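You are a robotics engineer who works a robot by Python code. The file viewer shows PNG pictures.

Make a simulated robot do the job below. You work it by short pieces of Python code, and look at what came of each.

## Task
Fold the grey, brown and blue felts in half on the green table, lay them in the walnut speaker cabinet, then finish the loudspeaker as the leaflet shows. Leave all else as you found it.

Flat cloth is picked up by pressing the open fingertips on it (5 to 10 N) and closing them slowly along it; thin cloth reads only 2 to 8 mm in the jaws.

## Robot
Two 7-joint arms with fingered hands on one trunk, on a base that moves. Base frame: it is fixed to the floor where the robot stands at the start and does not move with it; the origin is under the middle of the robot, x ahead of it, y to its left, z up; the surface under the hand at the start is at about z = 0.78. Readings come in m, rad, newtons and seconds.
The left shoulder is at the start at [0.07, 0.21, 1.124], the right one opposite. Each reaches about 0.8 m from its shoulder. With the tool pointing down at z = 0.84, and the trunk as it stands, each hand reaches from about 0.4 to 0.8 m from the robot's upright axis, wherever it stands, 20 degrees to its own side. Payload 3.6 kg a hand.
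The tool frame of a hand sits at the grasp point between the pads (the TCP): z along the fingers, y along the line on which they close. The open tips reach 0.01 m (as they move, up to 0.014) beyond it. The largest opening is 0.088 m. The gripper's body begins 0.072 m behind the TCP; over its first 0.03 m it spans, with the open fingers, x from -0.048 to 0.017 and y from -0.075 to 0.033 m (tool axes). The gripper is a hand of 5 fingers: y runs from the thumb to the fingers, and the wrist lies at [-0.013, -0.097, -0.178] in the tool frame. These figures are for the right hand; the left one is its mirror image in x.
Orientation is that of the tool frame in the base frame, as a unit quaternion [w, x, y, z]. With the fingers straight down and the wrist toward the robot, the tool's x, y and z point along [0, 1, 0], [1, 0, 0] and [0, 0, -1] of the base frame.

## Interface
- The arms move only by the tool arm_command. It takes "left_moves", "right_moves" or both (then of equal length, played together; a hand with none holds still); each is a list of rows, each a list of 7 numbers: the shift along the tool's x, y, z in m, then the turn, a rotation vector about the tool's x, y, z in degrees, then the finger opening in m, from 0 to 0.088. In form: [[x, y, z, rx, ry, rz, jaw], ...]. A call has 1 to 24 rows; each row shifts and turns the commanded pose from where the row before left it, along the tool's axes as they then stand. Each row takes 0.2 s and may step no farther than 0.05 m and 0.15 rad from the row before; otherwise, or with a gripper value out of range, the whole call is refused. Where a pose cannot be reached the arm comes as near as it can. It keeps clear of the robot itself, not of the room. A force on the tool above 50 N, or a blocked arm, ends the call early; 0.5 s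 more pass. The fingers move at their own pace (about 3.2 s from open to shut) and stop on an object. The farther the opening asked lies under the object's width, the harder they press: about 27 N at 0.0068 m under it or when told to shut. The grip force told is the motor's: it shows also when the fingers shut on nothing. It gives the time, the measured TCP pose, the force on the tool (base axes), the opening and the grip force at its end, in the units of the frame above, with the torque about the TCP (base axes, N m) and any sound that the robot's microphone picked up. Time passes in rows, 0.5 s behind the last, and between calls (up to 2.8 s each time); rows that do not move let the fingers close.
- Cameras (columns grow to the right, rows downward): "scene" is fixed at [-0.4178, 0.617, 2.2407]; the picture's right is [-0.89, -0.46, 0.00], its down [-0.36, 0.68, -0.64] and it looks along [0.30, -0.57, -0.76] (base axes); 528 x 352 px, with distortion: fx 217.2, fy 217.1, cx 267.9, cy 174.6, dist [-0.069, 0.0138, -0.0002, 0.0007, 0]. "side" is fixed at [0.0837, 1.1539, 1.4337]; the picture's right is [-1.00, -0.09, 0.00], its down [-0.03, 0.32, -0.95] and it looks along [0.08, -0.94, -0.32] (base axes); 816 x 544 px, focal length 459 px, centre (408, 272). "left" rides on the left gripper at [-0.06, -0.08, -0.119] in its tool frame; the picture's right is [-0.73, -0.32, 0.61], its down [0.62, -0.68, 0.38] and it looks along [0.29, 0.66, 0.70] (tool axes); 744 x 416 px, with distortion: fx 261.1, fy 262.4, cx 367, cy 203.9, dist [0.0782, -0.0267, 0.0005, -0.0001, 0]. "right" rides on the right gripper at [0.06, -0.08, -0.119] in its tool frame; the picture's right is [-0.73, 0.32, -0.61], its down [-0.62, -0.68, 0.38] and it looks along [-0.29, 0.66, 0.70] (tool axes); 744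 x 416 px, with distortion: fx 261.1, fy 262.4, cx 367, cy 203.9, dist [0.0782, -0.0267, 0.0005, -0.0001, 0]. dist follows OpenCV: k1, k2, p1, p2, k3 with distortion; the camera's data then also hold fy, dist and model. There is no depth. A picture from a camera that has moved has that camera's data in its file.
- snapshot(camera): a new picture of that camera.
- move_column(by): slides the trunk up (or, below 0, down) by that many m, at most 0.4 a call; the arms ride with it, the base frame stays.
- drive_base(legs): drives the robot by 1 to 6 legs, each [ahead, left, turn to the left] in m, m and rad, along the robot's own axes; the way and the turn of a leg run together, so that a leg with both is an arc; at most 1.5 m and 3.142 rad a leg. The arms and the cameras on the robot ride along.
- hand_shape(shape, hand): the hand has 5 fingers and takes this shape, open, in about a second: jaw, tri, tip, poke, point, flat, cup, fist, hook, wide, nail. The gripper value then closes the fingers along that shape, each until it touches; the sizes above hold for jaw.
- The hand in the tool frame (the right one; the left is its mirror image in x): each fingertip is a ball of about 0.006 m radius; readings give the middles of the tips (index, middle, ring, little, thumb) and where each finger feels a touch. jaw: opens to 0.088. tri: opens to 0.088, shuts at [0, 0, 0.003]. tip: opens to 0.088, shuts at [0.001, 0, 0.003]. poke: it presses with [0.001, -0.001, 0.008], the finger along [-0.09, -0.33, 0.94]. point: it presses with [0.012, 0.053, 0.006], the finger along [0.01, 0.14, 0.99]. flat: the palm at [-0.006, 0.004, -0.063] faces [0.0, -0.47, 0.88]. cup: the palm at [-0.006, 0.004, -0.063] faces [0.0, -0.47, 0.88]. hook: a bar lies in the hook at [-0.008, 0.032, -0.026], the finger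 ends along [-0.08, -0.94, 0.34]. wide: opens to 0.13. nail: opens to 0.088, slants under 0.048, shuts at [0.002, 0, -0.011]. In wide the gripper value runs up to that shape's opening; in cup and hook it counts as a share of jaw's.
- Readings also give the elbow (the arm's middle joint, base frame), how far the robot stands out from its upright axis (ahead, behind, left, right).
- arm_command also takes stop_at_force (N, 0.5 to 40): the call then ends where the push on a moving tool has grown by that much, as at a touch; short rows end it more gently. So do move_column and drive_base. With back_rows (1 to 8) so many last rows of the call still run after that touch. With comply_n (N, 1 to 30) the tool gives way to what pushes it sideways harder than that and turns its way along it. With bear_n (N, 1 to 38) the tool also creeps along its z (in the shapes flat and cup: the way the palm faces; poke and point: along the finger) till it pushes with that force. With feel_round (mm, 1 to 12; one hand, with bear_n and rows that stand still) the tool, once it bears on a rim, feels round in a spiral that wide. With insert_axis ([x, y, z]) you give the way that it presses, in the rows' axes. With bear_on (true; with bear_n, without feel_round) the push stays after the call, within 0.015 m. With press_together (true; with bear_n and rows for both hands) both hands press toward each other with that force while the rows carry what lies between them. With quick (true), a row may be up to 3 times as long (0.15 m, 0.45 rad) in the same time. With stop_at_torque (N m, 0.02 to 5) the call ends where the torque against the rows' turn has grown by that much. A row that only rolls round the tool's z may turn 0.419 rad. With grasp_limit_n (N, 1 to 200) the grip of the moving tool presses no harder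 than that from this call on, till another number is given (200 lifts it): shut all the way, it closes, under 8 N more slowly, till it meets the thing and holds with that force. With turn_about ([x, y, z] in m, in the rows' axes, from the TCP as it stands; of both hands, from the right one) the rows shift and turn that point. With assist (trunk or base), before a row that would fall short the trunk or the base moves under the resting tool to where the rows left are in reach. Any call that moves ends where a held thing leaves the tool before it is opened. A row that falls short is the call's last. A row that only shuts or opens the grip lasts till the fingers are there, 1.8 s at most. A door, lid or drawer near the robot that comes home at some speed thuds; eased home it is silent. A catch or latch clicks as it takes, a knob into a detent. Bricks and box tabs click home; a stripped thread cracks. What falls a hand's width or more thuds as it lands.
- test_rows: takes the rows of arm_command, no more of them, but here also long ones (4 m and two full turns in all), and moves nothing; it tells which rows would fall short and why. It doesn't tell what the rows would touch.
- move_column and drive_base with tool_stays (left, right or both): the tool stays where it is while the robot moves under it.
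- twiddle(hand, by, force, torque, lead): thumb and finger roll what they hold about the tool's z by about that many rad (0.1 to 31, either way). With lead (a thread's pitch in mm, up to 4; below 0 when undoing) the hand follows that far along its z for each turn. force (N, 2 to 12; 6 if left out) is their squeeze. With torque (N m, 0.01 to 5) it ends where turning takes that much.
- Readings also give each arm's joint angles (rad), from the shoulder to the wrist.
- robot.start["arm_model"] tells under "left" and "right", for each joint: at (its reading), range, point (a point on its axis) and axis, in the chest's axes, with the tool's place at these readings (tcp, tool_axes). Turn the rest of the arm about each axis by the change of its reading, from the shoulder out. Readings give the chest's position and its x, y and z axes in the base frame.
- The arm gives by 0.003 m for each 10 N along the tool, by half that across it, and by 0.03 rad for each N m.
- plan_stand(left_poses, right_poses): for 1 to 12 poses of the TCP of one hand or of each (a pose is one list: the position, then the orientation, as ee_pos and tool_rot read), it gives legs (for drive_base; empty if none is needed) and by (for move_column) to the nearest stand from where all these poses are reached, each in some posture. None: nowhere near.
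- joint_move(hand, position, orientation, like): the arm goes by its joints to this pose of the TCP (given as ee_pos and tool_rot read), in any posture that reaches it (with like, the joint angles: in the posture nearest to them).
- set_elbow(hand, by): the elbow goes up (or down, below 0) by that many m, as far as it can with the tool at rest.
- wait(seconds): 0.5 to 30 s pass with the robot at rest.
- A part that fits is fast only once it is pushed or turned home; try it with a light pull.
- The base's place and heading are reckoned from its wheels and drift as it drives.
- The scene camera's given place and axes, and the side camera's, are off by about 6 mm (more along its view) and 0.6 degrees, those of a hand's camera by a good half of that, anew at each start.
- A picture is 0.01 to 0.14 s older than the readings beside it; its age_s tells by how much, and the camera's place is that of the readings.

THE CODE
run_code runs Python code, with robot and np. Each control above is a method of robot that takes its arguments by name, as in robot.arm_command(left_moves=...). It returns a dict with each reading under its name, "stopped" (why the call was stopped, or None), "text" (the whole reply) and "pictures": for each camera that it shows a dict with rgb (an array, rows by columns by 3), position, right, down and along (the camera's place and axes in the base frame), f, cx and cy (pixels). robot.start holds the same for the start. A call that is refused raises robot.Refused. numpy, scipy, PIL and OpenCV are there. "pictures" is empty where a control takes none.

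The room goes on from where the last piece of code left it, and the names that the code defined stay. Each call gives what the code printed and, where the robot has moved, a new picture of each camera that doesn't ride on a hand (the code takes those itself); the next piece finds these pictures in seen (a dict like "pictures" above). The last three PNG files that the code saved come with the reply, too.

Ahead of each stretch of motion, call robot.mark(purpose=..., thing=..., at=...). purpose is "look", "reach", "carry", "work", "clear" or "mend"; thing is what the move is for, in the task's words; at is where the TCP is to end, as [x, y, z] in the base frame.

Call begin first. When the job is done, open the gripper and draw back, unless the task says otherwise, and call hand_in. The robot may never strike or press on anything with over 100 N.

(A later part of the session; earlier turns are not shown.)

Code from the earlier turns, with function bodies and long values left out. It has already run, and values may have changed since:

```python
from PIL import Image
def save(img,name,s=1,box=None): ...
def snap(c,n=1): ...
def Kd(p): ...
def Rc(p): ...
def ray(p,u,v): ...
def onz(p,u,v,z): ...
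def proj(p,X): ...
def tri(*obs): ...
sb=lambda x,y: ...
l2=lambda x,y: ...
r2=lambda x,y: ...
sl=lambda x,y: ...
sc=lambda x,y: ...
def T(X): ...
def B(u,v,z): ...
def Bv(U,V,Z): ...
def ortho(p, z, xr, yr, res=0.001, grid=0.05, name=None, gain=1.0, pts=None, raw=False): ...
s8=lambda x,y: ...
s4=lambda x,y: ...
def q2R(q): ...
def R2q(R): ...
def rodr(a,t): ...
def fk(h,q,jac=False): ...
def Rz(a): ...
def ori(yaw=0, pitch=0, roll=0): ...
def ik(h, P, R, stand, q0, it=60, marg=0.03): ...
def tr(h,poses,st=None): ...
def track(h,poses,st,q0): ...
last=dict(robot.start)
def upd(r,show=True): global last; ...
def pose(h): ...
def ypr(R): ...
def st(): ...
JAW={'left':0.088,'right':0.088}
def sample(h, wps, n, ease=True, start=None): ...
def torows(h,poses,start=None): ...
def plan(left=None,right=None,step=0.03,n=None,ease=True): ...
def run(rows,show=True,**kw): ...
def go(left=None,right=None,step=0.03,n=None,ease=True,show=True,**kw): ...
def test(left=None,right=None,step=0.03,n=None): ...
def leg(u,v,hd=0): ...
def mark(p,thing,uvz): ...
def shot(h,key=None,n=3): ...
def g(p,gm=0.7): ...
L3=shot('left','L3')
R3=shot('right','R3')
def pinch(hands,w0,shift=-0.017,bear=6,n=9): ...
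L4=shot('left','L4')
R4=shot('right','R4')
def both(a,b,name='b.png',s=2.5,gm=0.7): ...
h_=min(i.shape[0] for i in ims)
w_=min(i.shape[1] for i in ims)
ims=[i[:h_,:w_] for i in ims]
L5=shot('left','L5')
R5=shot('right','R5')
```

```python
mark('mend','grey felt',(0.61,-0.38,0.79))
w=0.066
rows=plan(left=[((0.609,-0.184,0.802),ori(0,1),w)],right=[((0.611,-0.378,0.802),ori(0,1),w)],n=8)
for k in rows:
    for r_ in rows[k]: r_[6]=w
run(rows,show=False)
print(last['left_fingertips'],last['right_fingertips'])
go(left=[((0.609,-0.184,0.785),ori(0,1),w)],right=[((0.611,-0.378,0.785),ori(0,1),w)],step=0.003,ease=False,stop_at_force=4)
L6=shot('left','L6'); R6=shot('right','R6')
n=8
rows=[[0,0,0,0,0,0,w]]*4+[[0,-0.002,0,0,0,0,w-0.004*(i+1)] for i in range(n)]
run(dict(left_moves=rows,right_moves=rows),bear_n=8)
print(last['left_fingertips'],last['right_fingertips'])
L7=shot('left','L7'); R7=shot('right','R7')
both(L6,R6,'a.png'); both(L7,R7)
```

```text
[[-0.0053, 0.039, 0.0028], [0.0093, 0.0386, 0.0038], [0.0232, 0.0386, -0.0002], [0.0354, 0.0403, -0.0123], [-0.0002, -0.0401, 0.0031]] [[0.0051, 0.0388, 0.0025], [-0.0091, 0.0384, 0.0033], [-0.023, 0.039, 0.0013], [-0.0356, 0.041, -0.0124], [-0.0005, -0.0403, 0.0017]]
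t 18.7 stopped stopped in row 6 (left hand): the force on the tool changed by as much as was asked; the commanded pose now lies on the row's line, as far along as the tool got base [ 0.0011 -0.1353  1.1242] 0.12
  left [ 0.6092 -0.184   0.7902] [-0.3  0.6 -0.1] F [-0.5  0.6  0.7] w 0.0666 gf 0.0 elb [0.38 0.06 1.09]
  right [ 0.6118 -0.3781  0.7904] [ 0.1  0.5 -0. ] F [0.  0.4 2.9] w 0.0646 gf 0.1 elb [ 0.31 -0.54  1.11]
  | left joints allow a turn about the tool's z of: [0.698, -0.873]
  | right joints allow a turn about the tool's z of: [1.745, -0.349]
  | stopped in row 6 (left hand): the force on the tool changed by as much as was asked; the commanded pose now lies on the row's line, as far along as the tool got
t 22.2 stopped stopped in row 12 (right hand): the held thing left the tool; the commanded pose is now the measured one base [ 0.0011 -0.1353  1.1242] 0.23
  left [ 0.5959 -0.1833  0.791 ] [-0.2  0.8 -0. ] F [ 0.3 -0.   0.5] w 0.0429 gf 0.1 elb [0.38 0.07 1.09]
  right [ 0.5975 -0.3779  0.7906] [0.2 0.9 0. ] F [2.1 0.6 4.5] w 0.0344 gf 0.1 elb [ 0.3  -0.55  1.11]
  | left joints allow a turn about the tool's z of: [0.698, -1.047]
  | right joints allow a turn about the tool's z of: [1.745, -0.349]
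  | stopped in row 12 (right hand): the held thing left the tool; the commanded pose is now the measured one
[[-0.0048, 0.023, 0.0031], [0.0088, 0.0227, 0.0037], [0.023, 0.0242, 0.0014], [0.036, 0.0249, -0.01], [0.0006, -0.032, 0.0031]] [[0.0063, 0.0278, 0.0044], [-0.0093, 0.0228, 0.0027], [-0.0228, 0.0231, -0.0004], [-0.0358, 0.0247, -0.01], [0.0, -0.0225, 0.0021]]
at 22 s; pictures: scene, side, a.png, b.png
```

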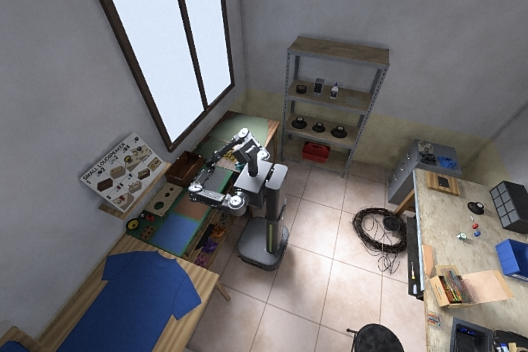

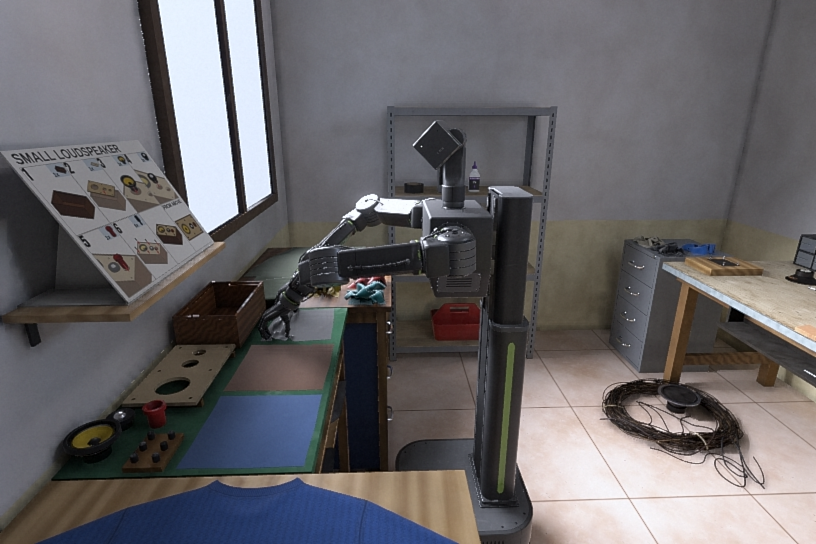

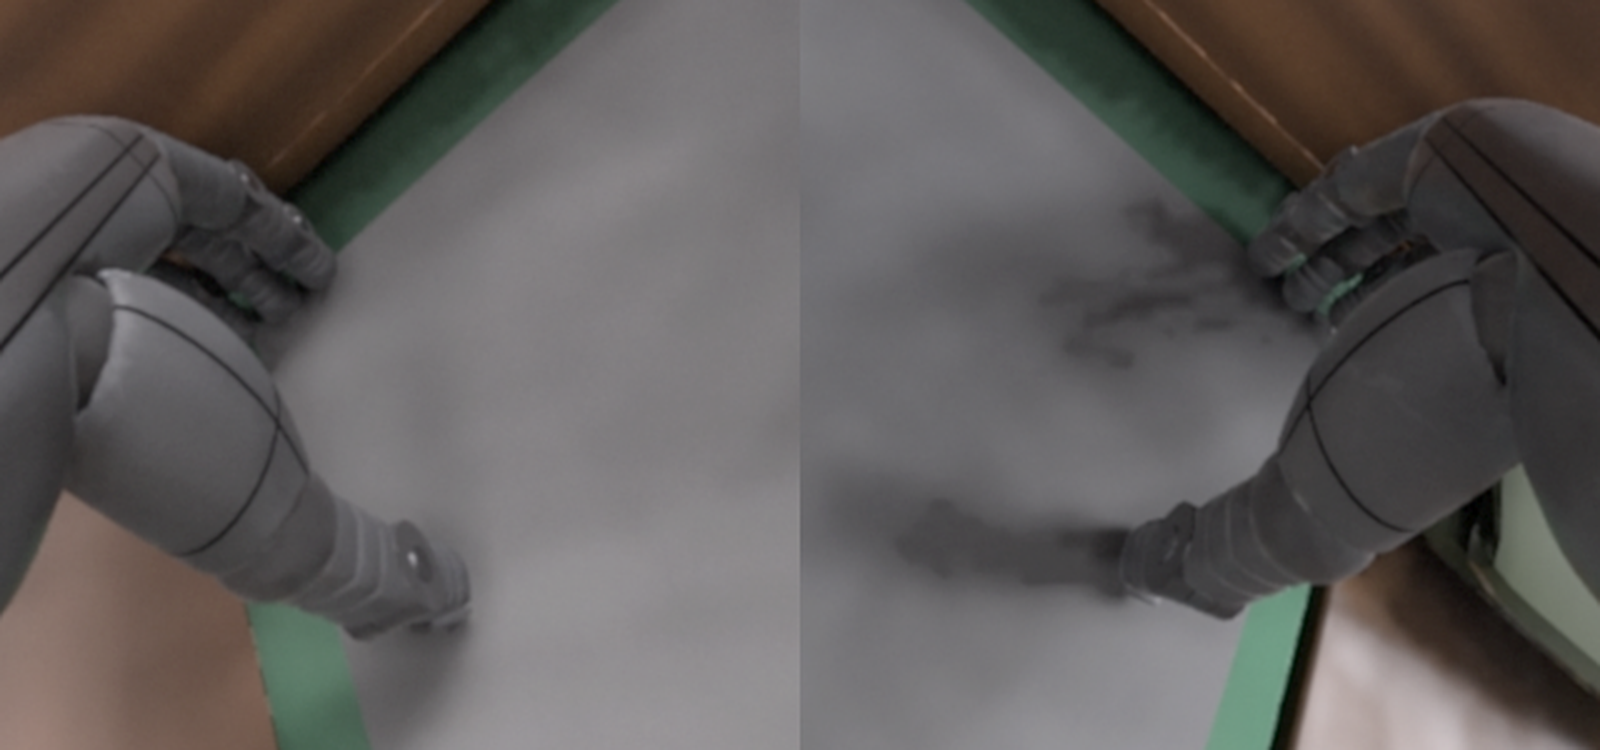

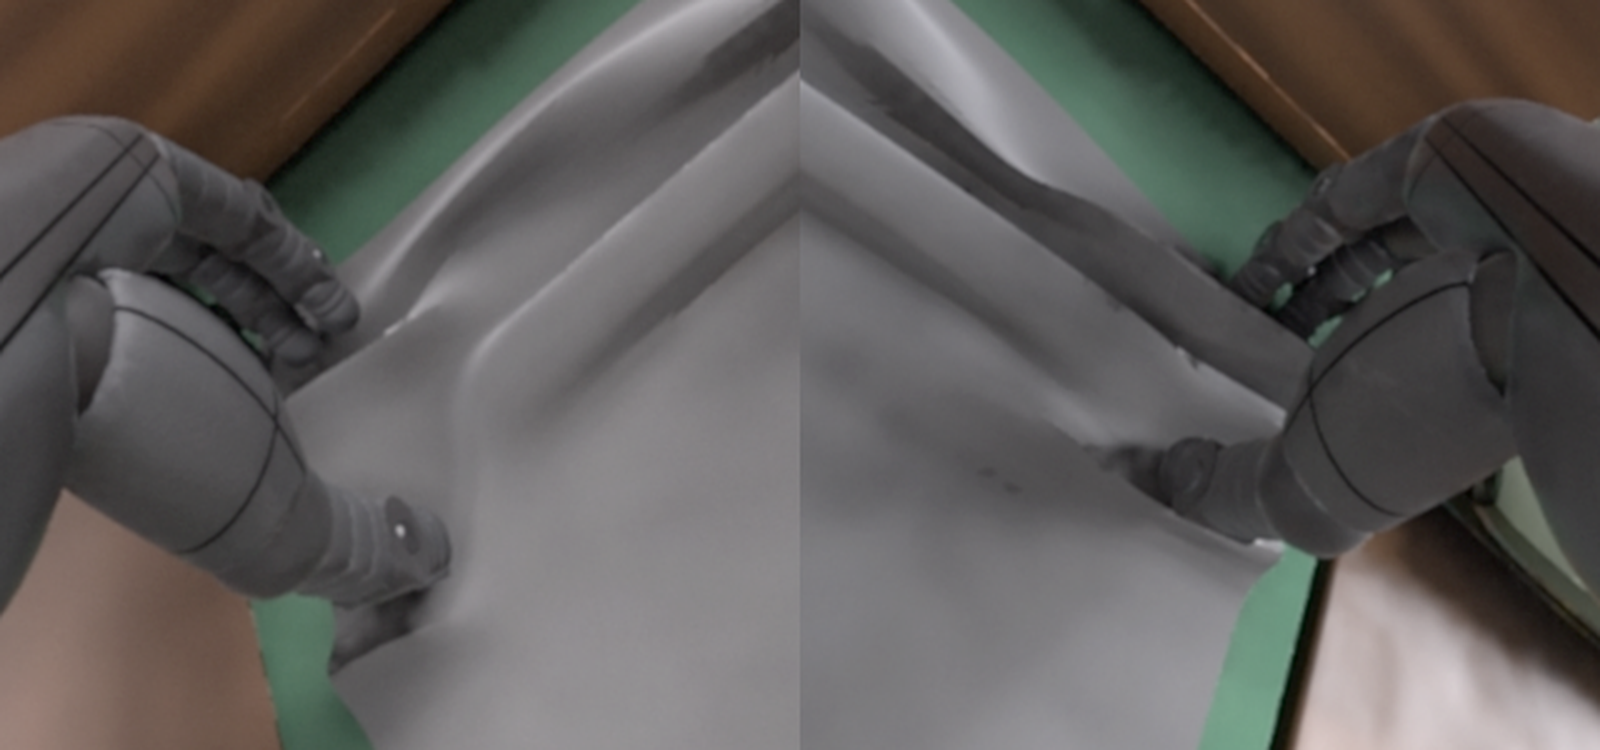

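```python
print(last['text'])
save(np.vstack([g(L7),g(R7)]),'a.png',1.8)
S7=shot('side',n=3)
save(g(S7),'b.png',9,(220,290,360,360))
ims=[np.array(ortho(p,0.785,(0.48,0.68),(-0.43,-0.12),0.0003,0.02,gain=1.4)) for p in (L7,R7)]
Image.fromarray(np.vstack(ims)).save('c.png')
```

```text
t: 22.2
left_ee_pos: [0.614, -0.1082, 0.791]
left_tool_rot: [0.005, 0.663, 0.748, 0.005]
left_force: [0.3, 0.0, 0.5]
left_wrist_torque: [-0.01, -0.04, 0.0]
left_gripper_width: 0.0429
left_gripper_force: 0.1
left_shape: jaw
left_fingertips: [[-0.0048, 0.023, 0.0031], [0.0088, 0.0227, 0.0037], [0.023, 0.0242, 0.0014], [0.036, 0.0249, -0.01], [0.0006, -0.032, 0.0031]]
left_joint angles: [1.508, 0.07, -2.011, 1.3, -2.26, 1.014, -1.539]
left_elbow: [0.366, 0.116, 1.093]
right_ee_pos: [0.6396, -0.3012, 0.7906]
right_tool_rot: [0.005, 0.661, 0.751, 0.006]
right_force: [2.0, 0.9, 4.5]
right_wrist_torque: [-0.09, 0.15, -0.04]
right_gripper_width: 0.0344
right_gripper_force: 0.1
right_shape: jaw
right_fingertips: [[0.0063, 0.0278, 0.0044], [-0.0093, 0.0228, 0.0027], [-0.0228, 0.0231, -0.0004], [-0.0358, 0.0247, -0.01], [0.0, -0.0225, 0.0021]]
right_joint angles: [1.587, 0.82, -2.098, 1.628, 0.796, -0.709, 1.306]
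right_elbow: [0.365, -0.512, 1.113]
left joints allow a turn about the tool's z of: [0.698, -1.047]
right joints allow a turn about the tool's z of: [1.745, -0.349]
trunk travel left (down, up): [-0.66, 0.28]
robot x, y, heading: [0.0178, -0.1341, 0.128]
stands out: [0.65, 0.27, 0.28, 0.5]
chest position: [0.022, -0.1344, 1.1242]
chest axes: [[0.9924, 0.1228, -0.0035], [-0.1228, 0.9924, 0.0009], [0.0036, -0.0005, 1.0]]
stopped in row 12 (right hand): the held thing left the tool; the commanded pose is now the measured one
at 22 s; pictures: a.png, b.png, c.png
```

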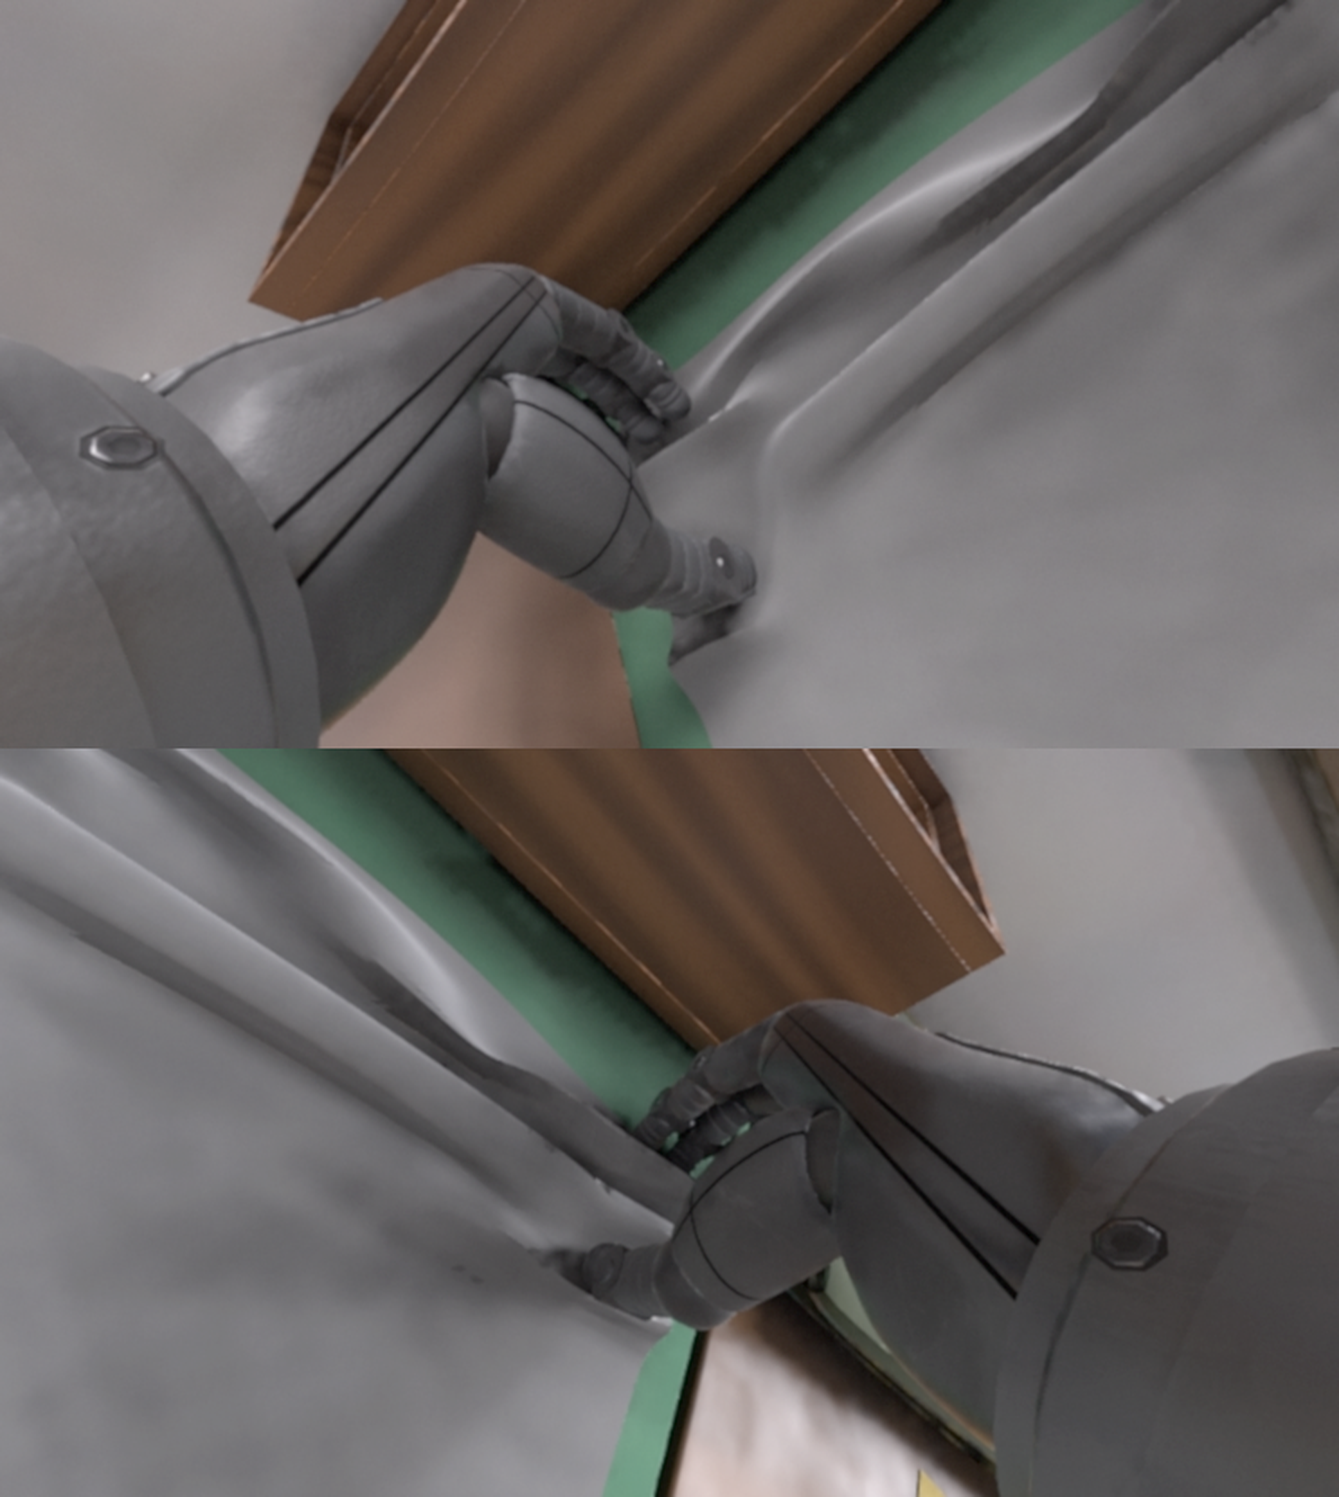

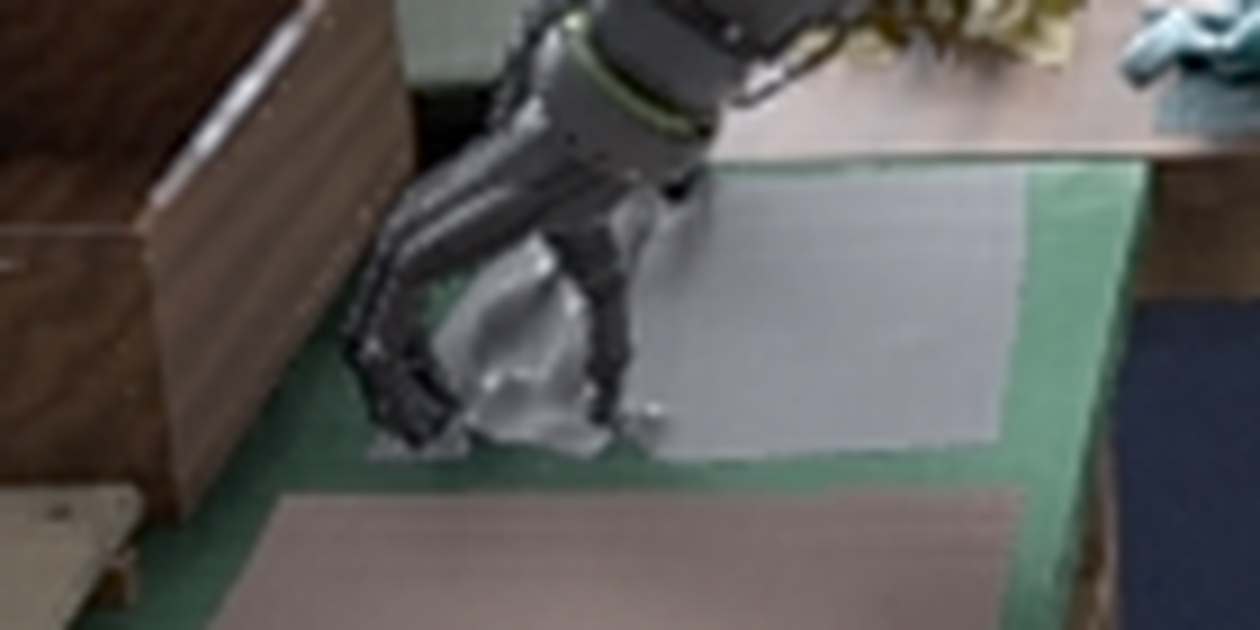

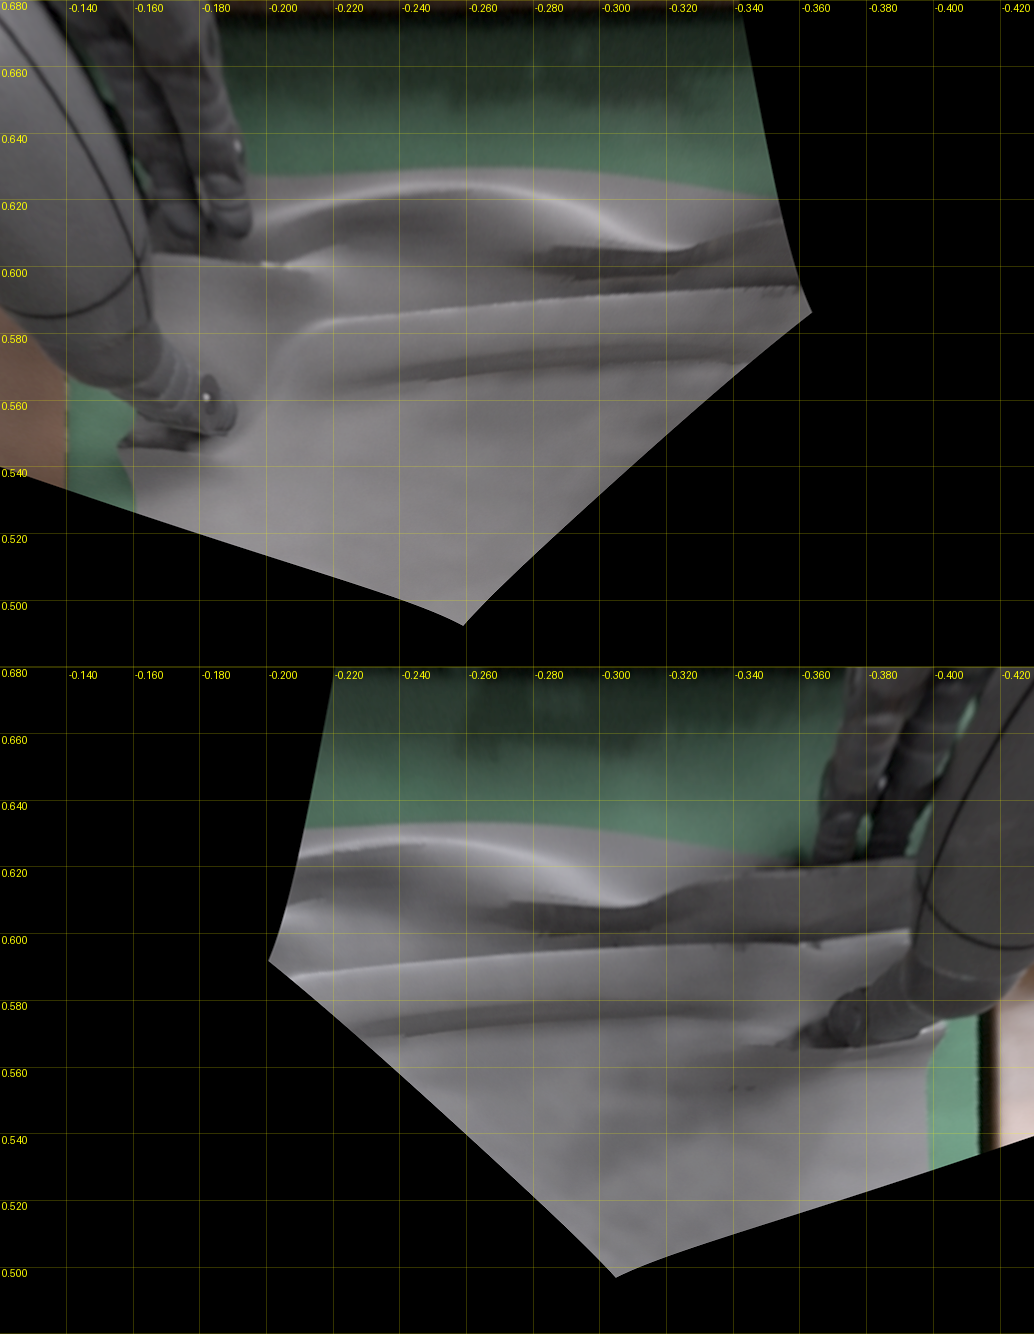

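```python
mark('mend','grey felt',(0.612,-0.38,0.79))
n=8
rl=[[0,0,0,0,0,0,0.036]]*2+[[0,0.002,0,0,0,0,0.036+0.004*(i+1)] for i in range(n)]+[[0,0,0,0,0,0,0.068]]
run(dict(left_moves=rl,right_moves=rl),bear_n=7)
print(last['left_fingertips'],last['right_fingertips'])
L8=shot('left','L8'); R8=shot('right','R8'); S8=shot('side',n=3)
save(np.vstack([g(L8),g(R8)]),'a.png',1.5)
ortho(S8,0.782,(0.36,0.70),(-0.45,0.0),0.0005,0.02,gain=1.4,name='b.png')
```

```text
t 25.6 stopped None base [ 0.0011 -0.1353  1.1244] 0.23
  left [ 0.6112 -0.1832  0.7913] [-0.2  1.  -0.2] F [-0.7 -0.  -0.2] w 0.0675 gf 0.1 elb [0.38 0.06 1.09]
  right [ 0.6119 -0.3779  0.7896] [ 0.1  0.9 -0.1] F [-3.4 -0.2  6.7] w 0.0698 gf 9.3 elb [ 0.31 -0.54  1.11]
  | left joints allow a turn about the tool's z of: [0.698, -0.873]
  | right joints allow a turn about the tool's z of: [1.745, -0.349]
[[-0.0065, 0.0385, 0.0042], [0.0085, 0.041, 0.0031], [0.023, 0.0394, 0.0004], [0.0361, 0.0409, -0.0116], [0.0003, -0.0406, 0.0019]] [[0.0048, 0.0396, 0.0042], [-0.0084, 0.0426, 0.0032], [-0.023, 0.0388, -0.0001], [-0.0347, 0.0377, -0.0108], [0.0006, -0.0425, 0.0021]]
at 26 s; pictures: scene, side, a.png, b.png
```

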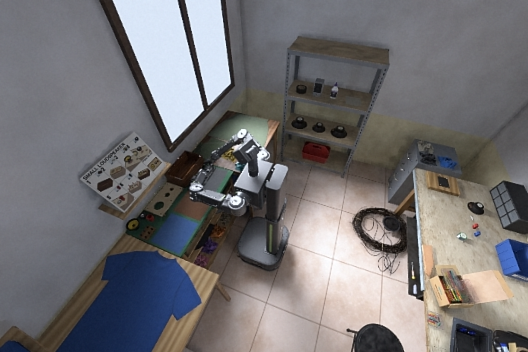

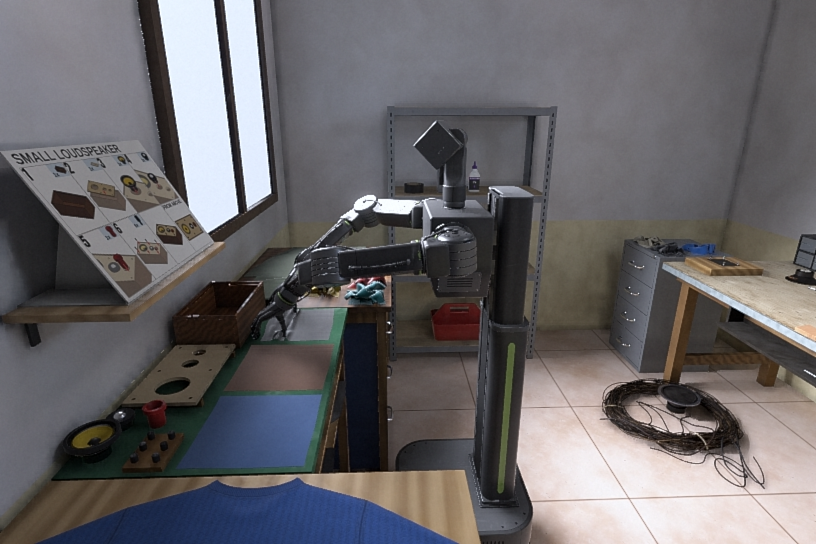

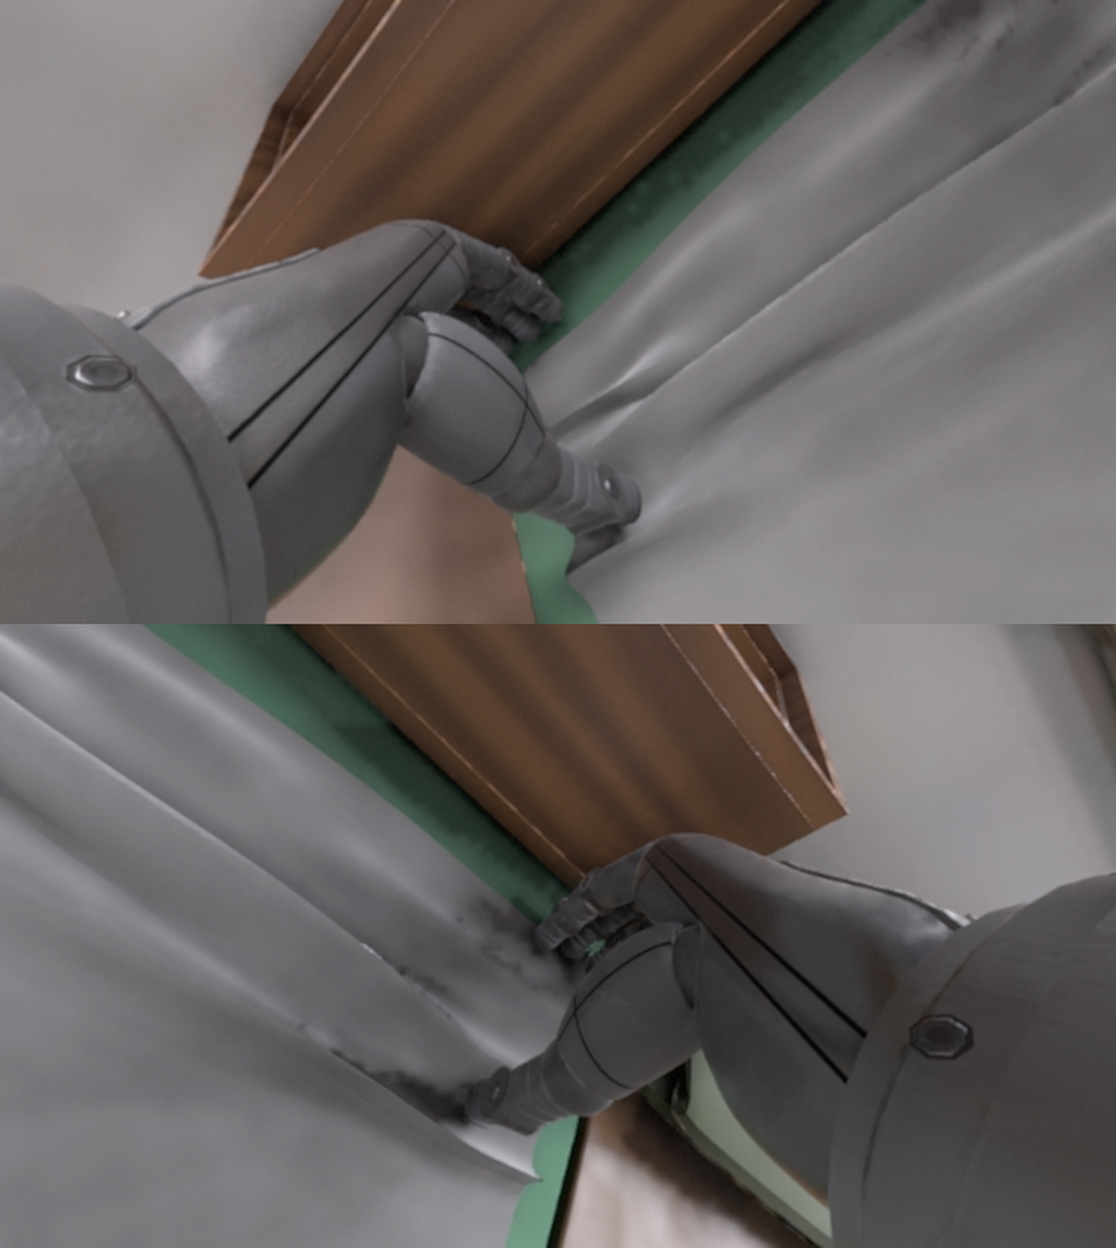

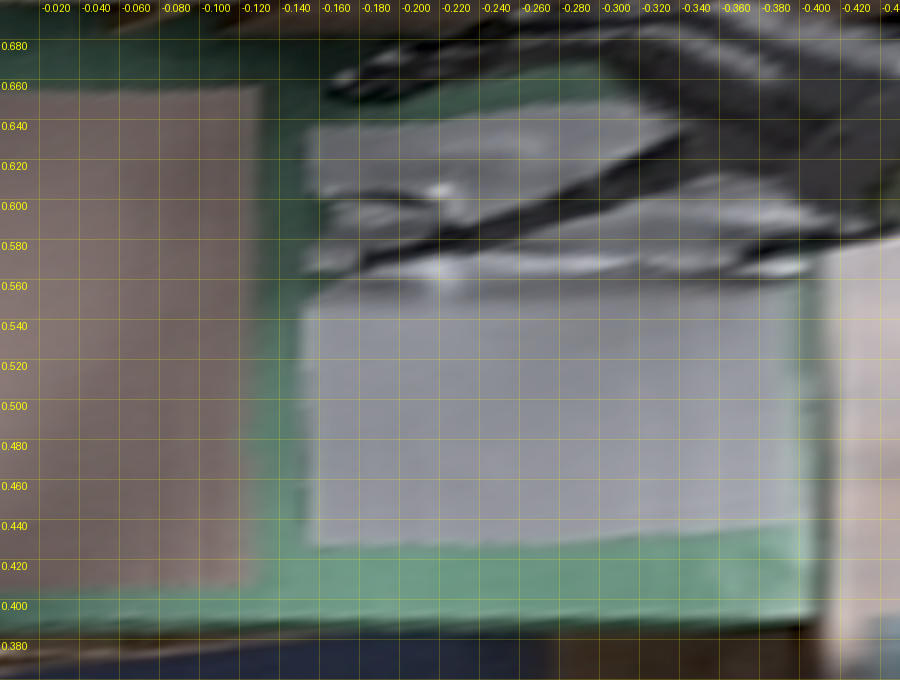

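```python
mark('reach','grey felt',(0.53,-0.378,0.825))
go(left=[((0.61,-0.183,0.81),ori(0,1),0.066),((0.53,-0.183,0.825),ori(0,1),0.05)],right=[((0.61,-0.378,0.81),ori(0,1),0.066),((0.53,-0.378,0.825),ori(0,1),0.05)],step=0.015)
L9=shot('left','L9'); R9=shot('right','R9'); S9=shot('side',n=3)
save(np.vstack([g(L9),g(R9)]),'a.png',1.8)
ims=[np.array(ortho(p,0.783,(0.40,0.68),(-0.43,-0.12),0.0004,0.02,gain=1.4)) for p in (L9,R9)]
Image.fromarray(np.hstack(ims)).save('c.png')
save(g(S9),'b.png',9,(220,290,360,360))
```

```text
t 28.1 stopped None base [ 0.0011 -0.1353  1.1256] 0.23
  left [ 0.5309 -0.1827  0.8248] [-0.2  1.  -0.2] F [ 0.2 -0.3 -0.7] w 0.051 gf 0.0 elb [0.38 0.09 1.12]
  right [ 0.5315 -0.378   0.8229] [0.1 1.1 0. ] F [0.7 0.7 1.1] w 0.0514 gf 0.1 elb [ 0.26 -0.59  1.13]
  | left joints allow a turn about the tool's z of: [0.873, -1.222]
  | right joints allow a turn about the tool's z of: [1.92, -0.524]
at 28 s; pictures: scene, side, a.png, c.png, b.png
```

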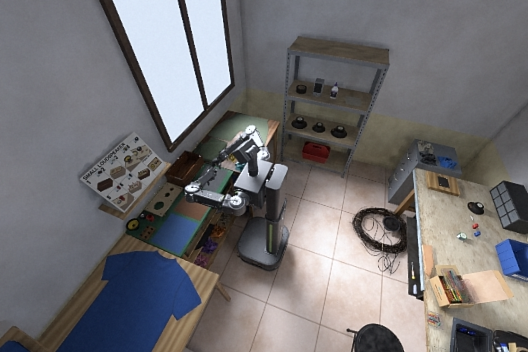

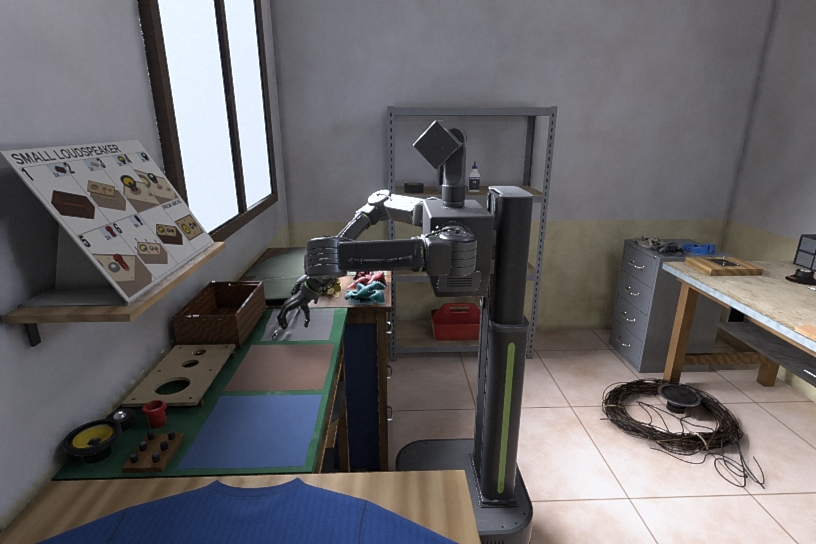

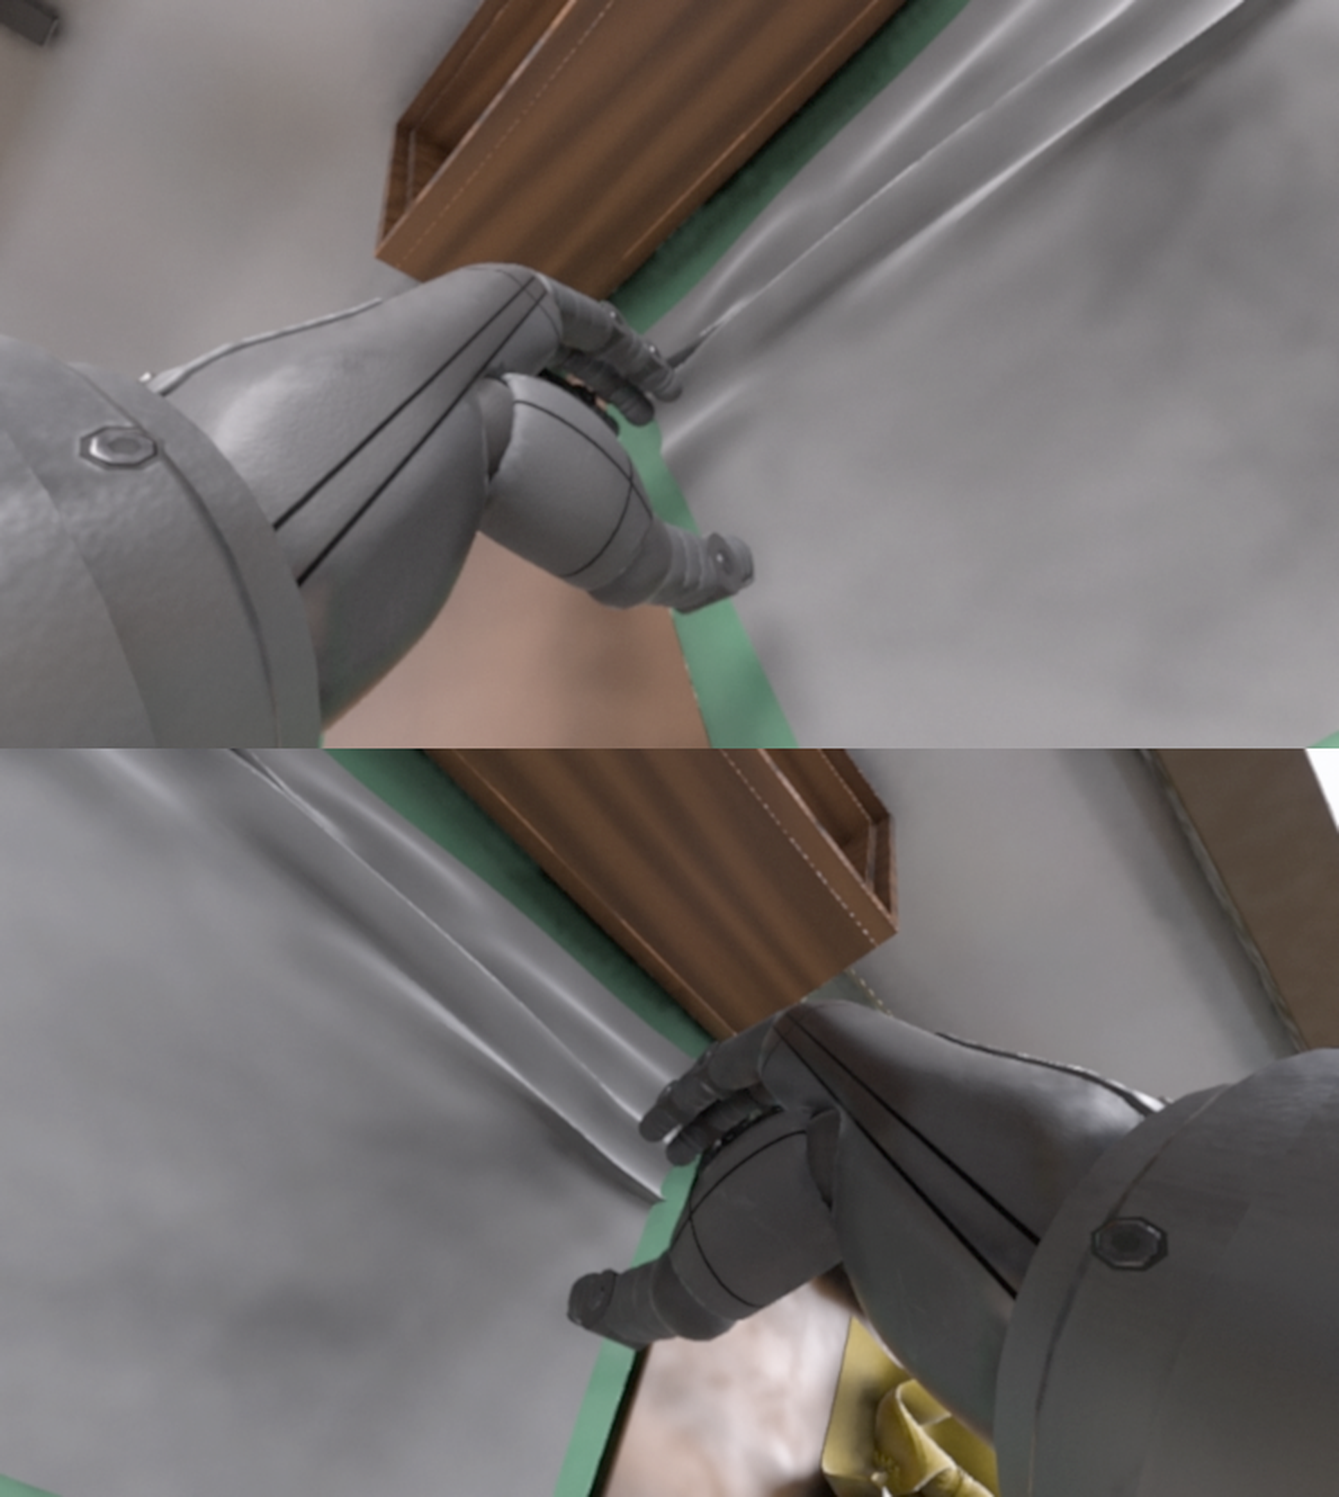

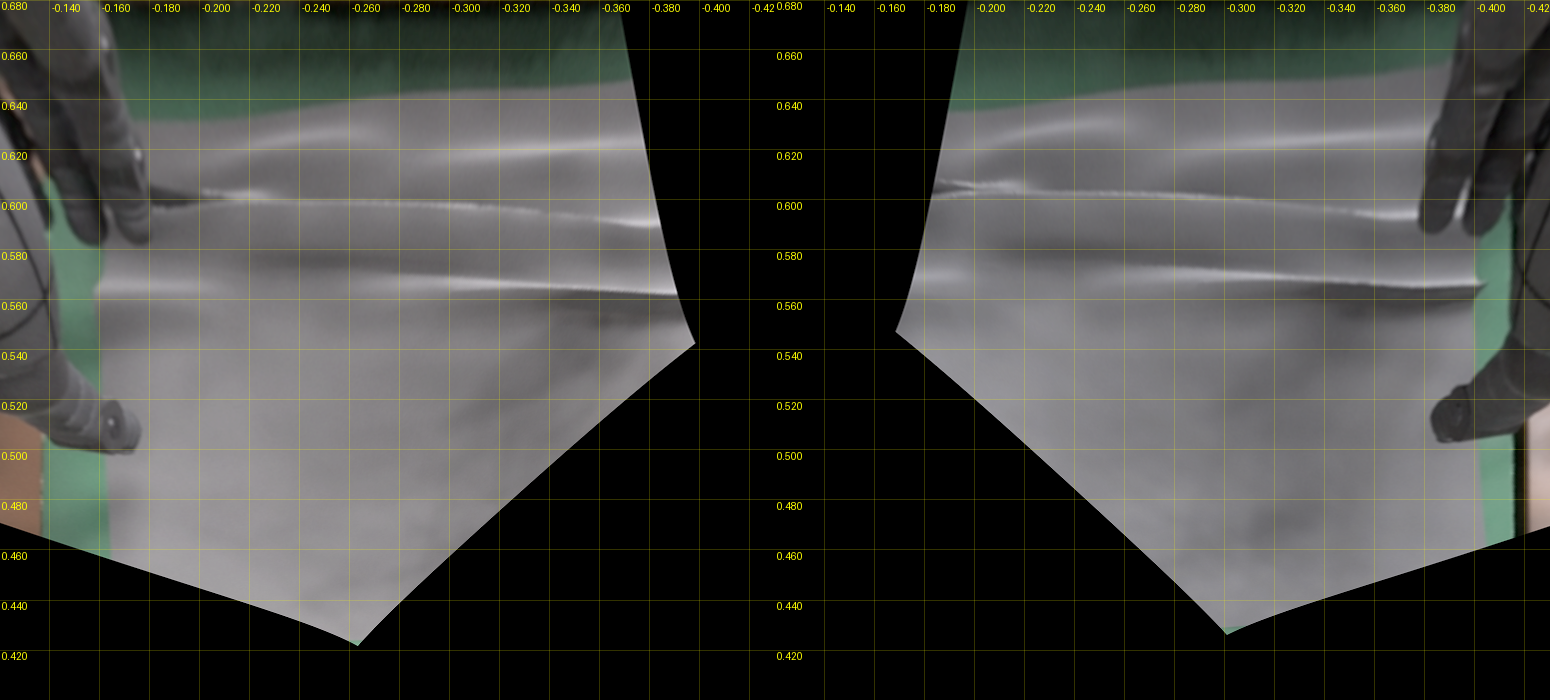

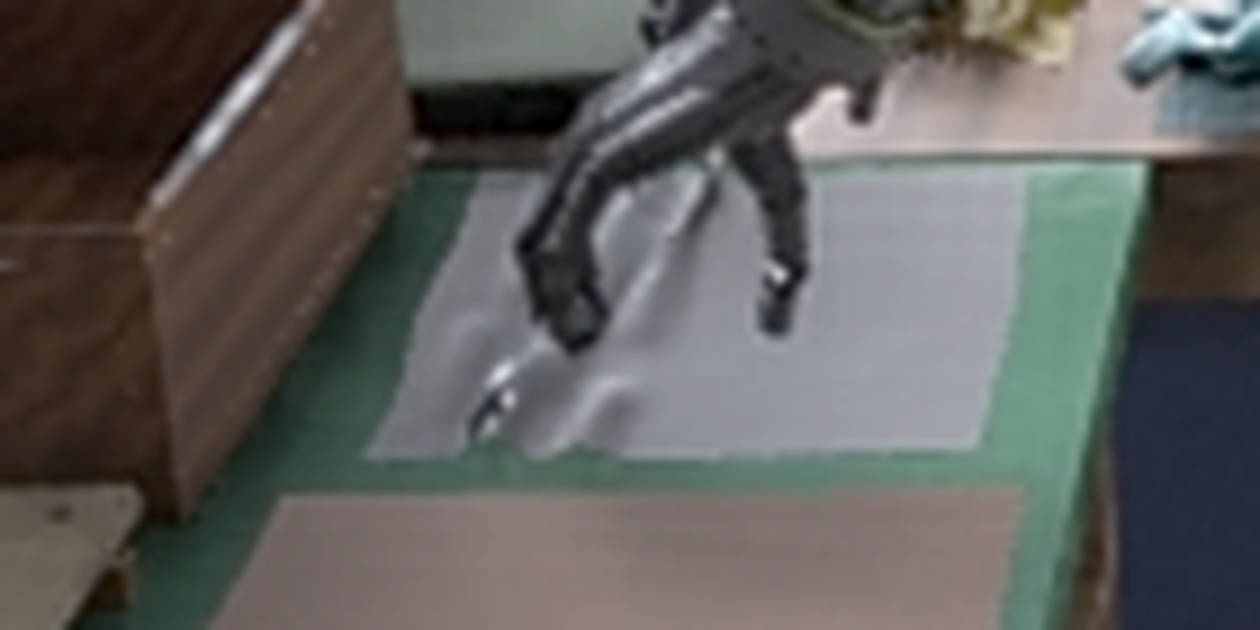

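```python
mark('reach','grey felt',(0.556,-0.378,0.79))
go(left=[((0.552,-0.186,0.803),ori(0,1),0.038)],right=[((0.557,-0.376,0.803),ori(0,1),0.032)],n=4,show=False)
go(left=[((0.552,-0.186,0.786),ori(0,1),0.038)],right=[((0.557,-0.376,0.786),ori(0,1),0.032)],step=0.003,ease=False,stop_at_force=4)
La=shot('left'); Ra=shot('right')
def pinch2(ws,bear=6,n=9,shift=0,pre=3,post=3):
    rows={h+'_moves':[[0,0,0,0,0,0,w0]]*pre+[[0,shift/n,0,0,0,0,max(0,w0*(1-(i+1)/n))] for i in range(n)]+[[0,0,0,0,0,0,0]]*post for h,w0 in ws.items()}
    return run(rows,bear_n=bear)
mark('work','grey felt',(0.556,-0.378,0.79))
pinch2(dict(left=0.038,right=0.032))
print(last['left_fingertips'],last['right_fingertips'])
Lb=shot('left'); Rb=shot('right'); Sb=shot('side')
both(La,Ra,'a.png'); both(Lb,Rb)
ortho(Sb,0.782,(0.36,0.70),(-0.45,0.0),0.0005,0.02,gain=1.4,name='c.png')
```

```text
t 31.4 stopped stopped in row 6 (right hand): the force on the tool changed by as much as was asked; the commanded pose now lies on the row's line, as far along as the tool got base [ 0.0012 -0.1353  1.1255] 0.23
  left [ 0.5522 -0.1857  0.7909] [0.2 0.9 0. ] F [-0.4 -0.6  1.8] w 0.0381 gf 0.1 elb [0.38 0.08 1.1 ]
  right [ 0.5576 -0.3763  0.7913] [0.  0.9 0. ] F [-0.4 -0.2  1.7] w 0.0322 gf 0.0 elb [ 0.28 -0.57  1.11]
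  | left joints allow a turn about the tool's z of: [0.873, -1.047]
  | right joints allow a turn about the tool's z of: [1.92, -0.524]
  | stopped in row 6 (right hand): the force on the tool changed by as much as was asked; the commanded pose now lies on the row's line, as far along as the tool got
t 33.4 stopped stopped in row 5 (right hand): the held thing left the tool; the commanded pose is now the measured one base [ 0.0012 -0.1353  1.1257] 0.23
  left [ 0.553  -0.1859  0.7893] [0.2 1.1 0.1] F [ 0.4 -0.1  1.6] w 0.0142 gf 10.2 elb [0.38 0.08 1.1 ]
  right [ 0.5576 -0.3759  0.7908] [0.1 1.1 0. ] F [ 0.2 -0.1  4.4] w 0.0227 gf 0.0 elb [ 0.28 -0.57  1.11]
  | left_mean force: [-0.13, -0.08, 2.98]
  | right_mean force: [-0.19, -0.31, 3.68]
  | left joints allow a turn about the tool's z of: [0.873, -1.047]
  | right joints allow a turn about the tool's z of: [1.92, -0.524]
  | stopped in row 5 (right hand): the held thing left the tool; the commanded pose is now the measured one
[[-0.0047, 0.0096, 0.0023], [0.0091, 0.0109, 0.0016], [0.023, 0.0105, 0.0009], [0.0361, 0.0116, -0.011], [-0.001, -0.0032, -0.0014]] [[0.0051, 0.0171, 0.004], [-0.0082, 0.0191, 0.0041], [-0.0234, 0.0192, -0.0002], [-0.0364, 0.0199, -0.0096], [0.0009, -0.0167, 0.0017]]
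at 34 s; pictures: scene, side, a.png, b.png, c.png
```

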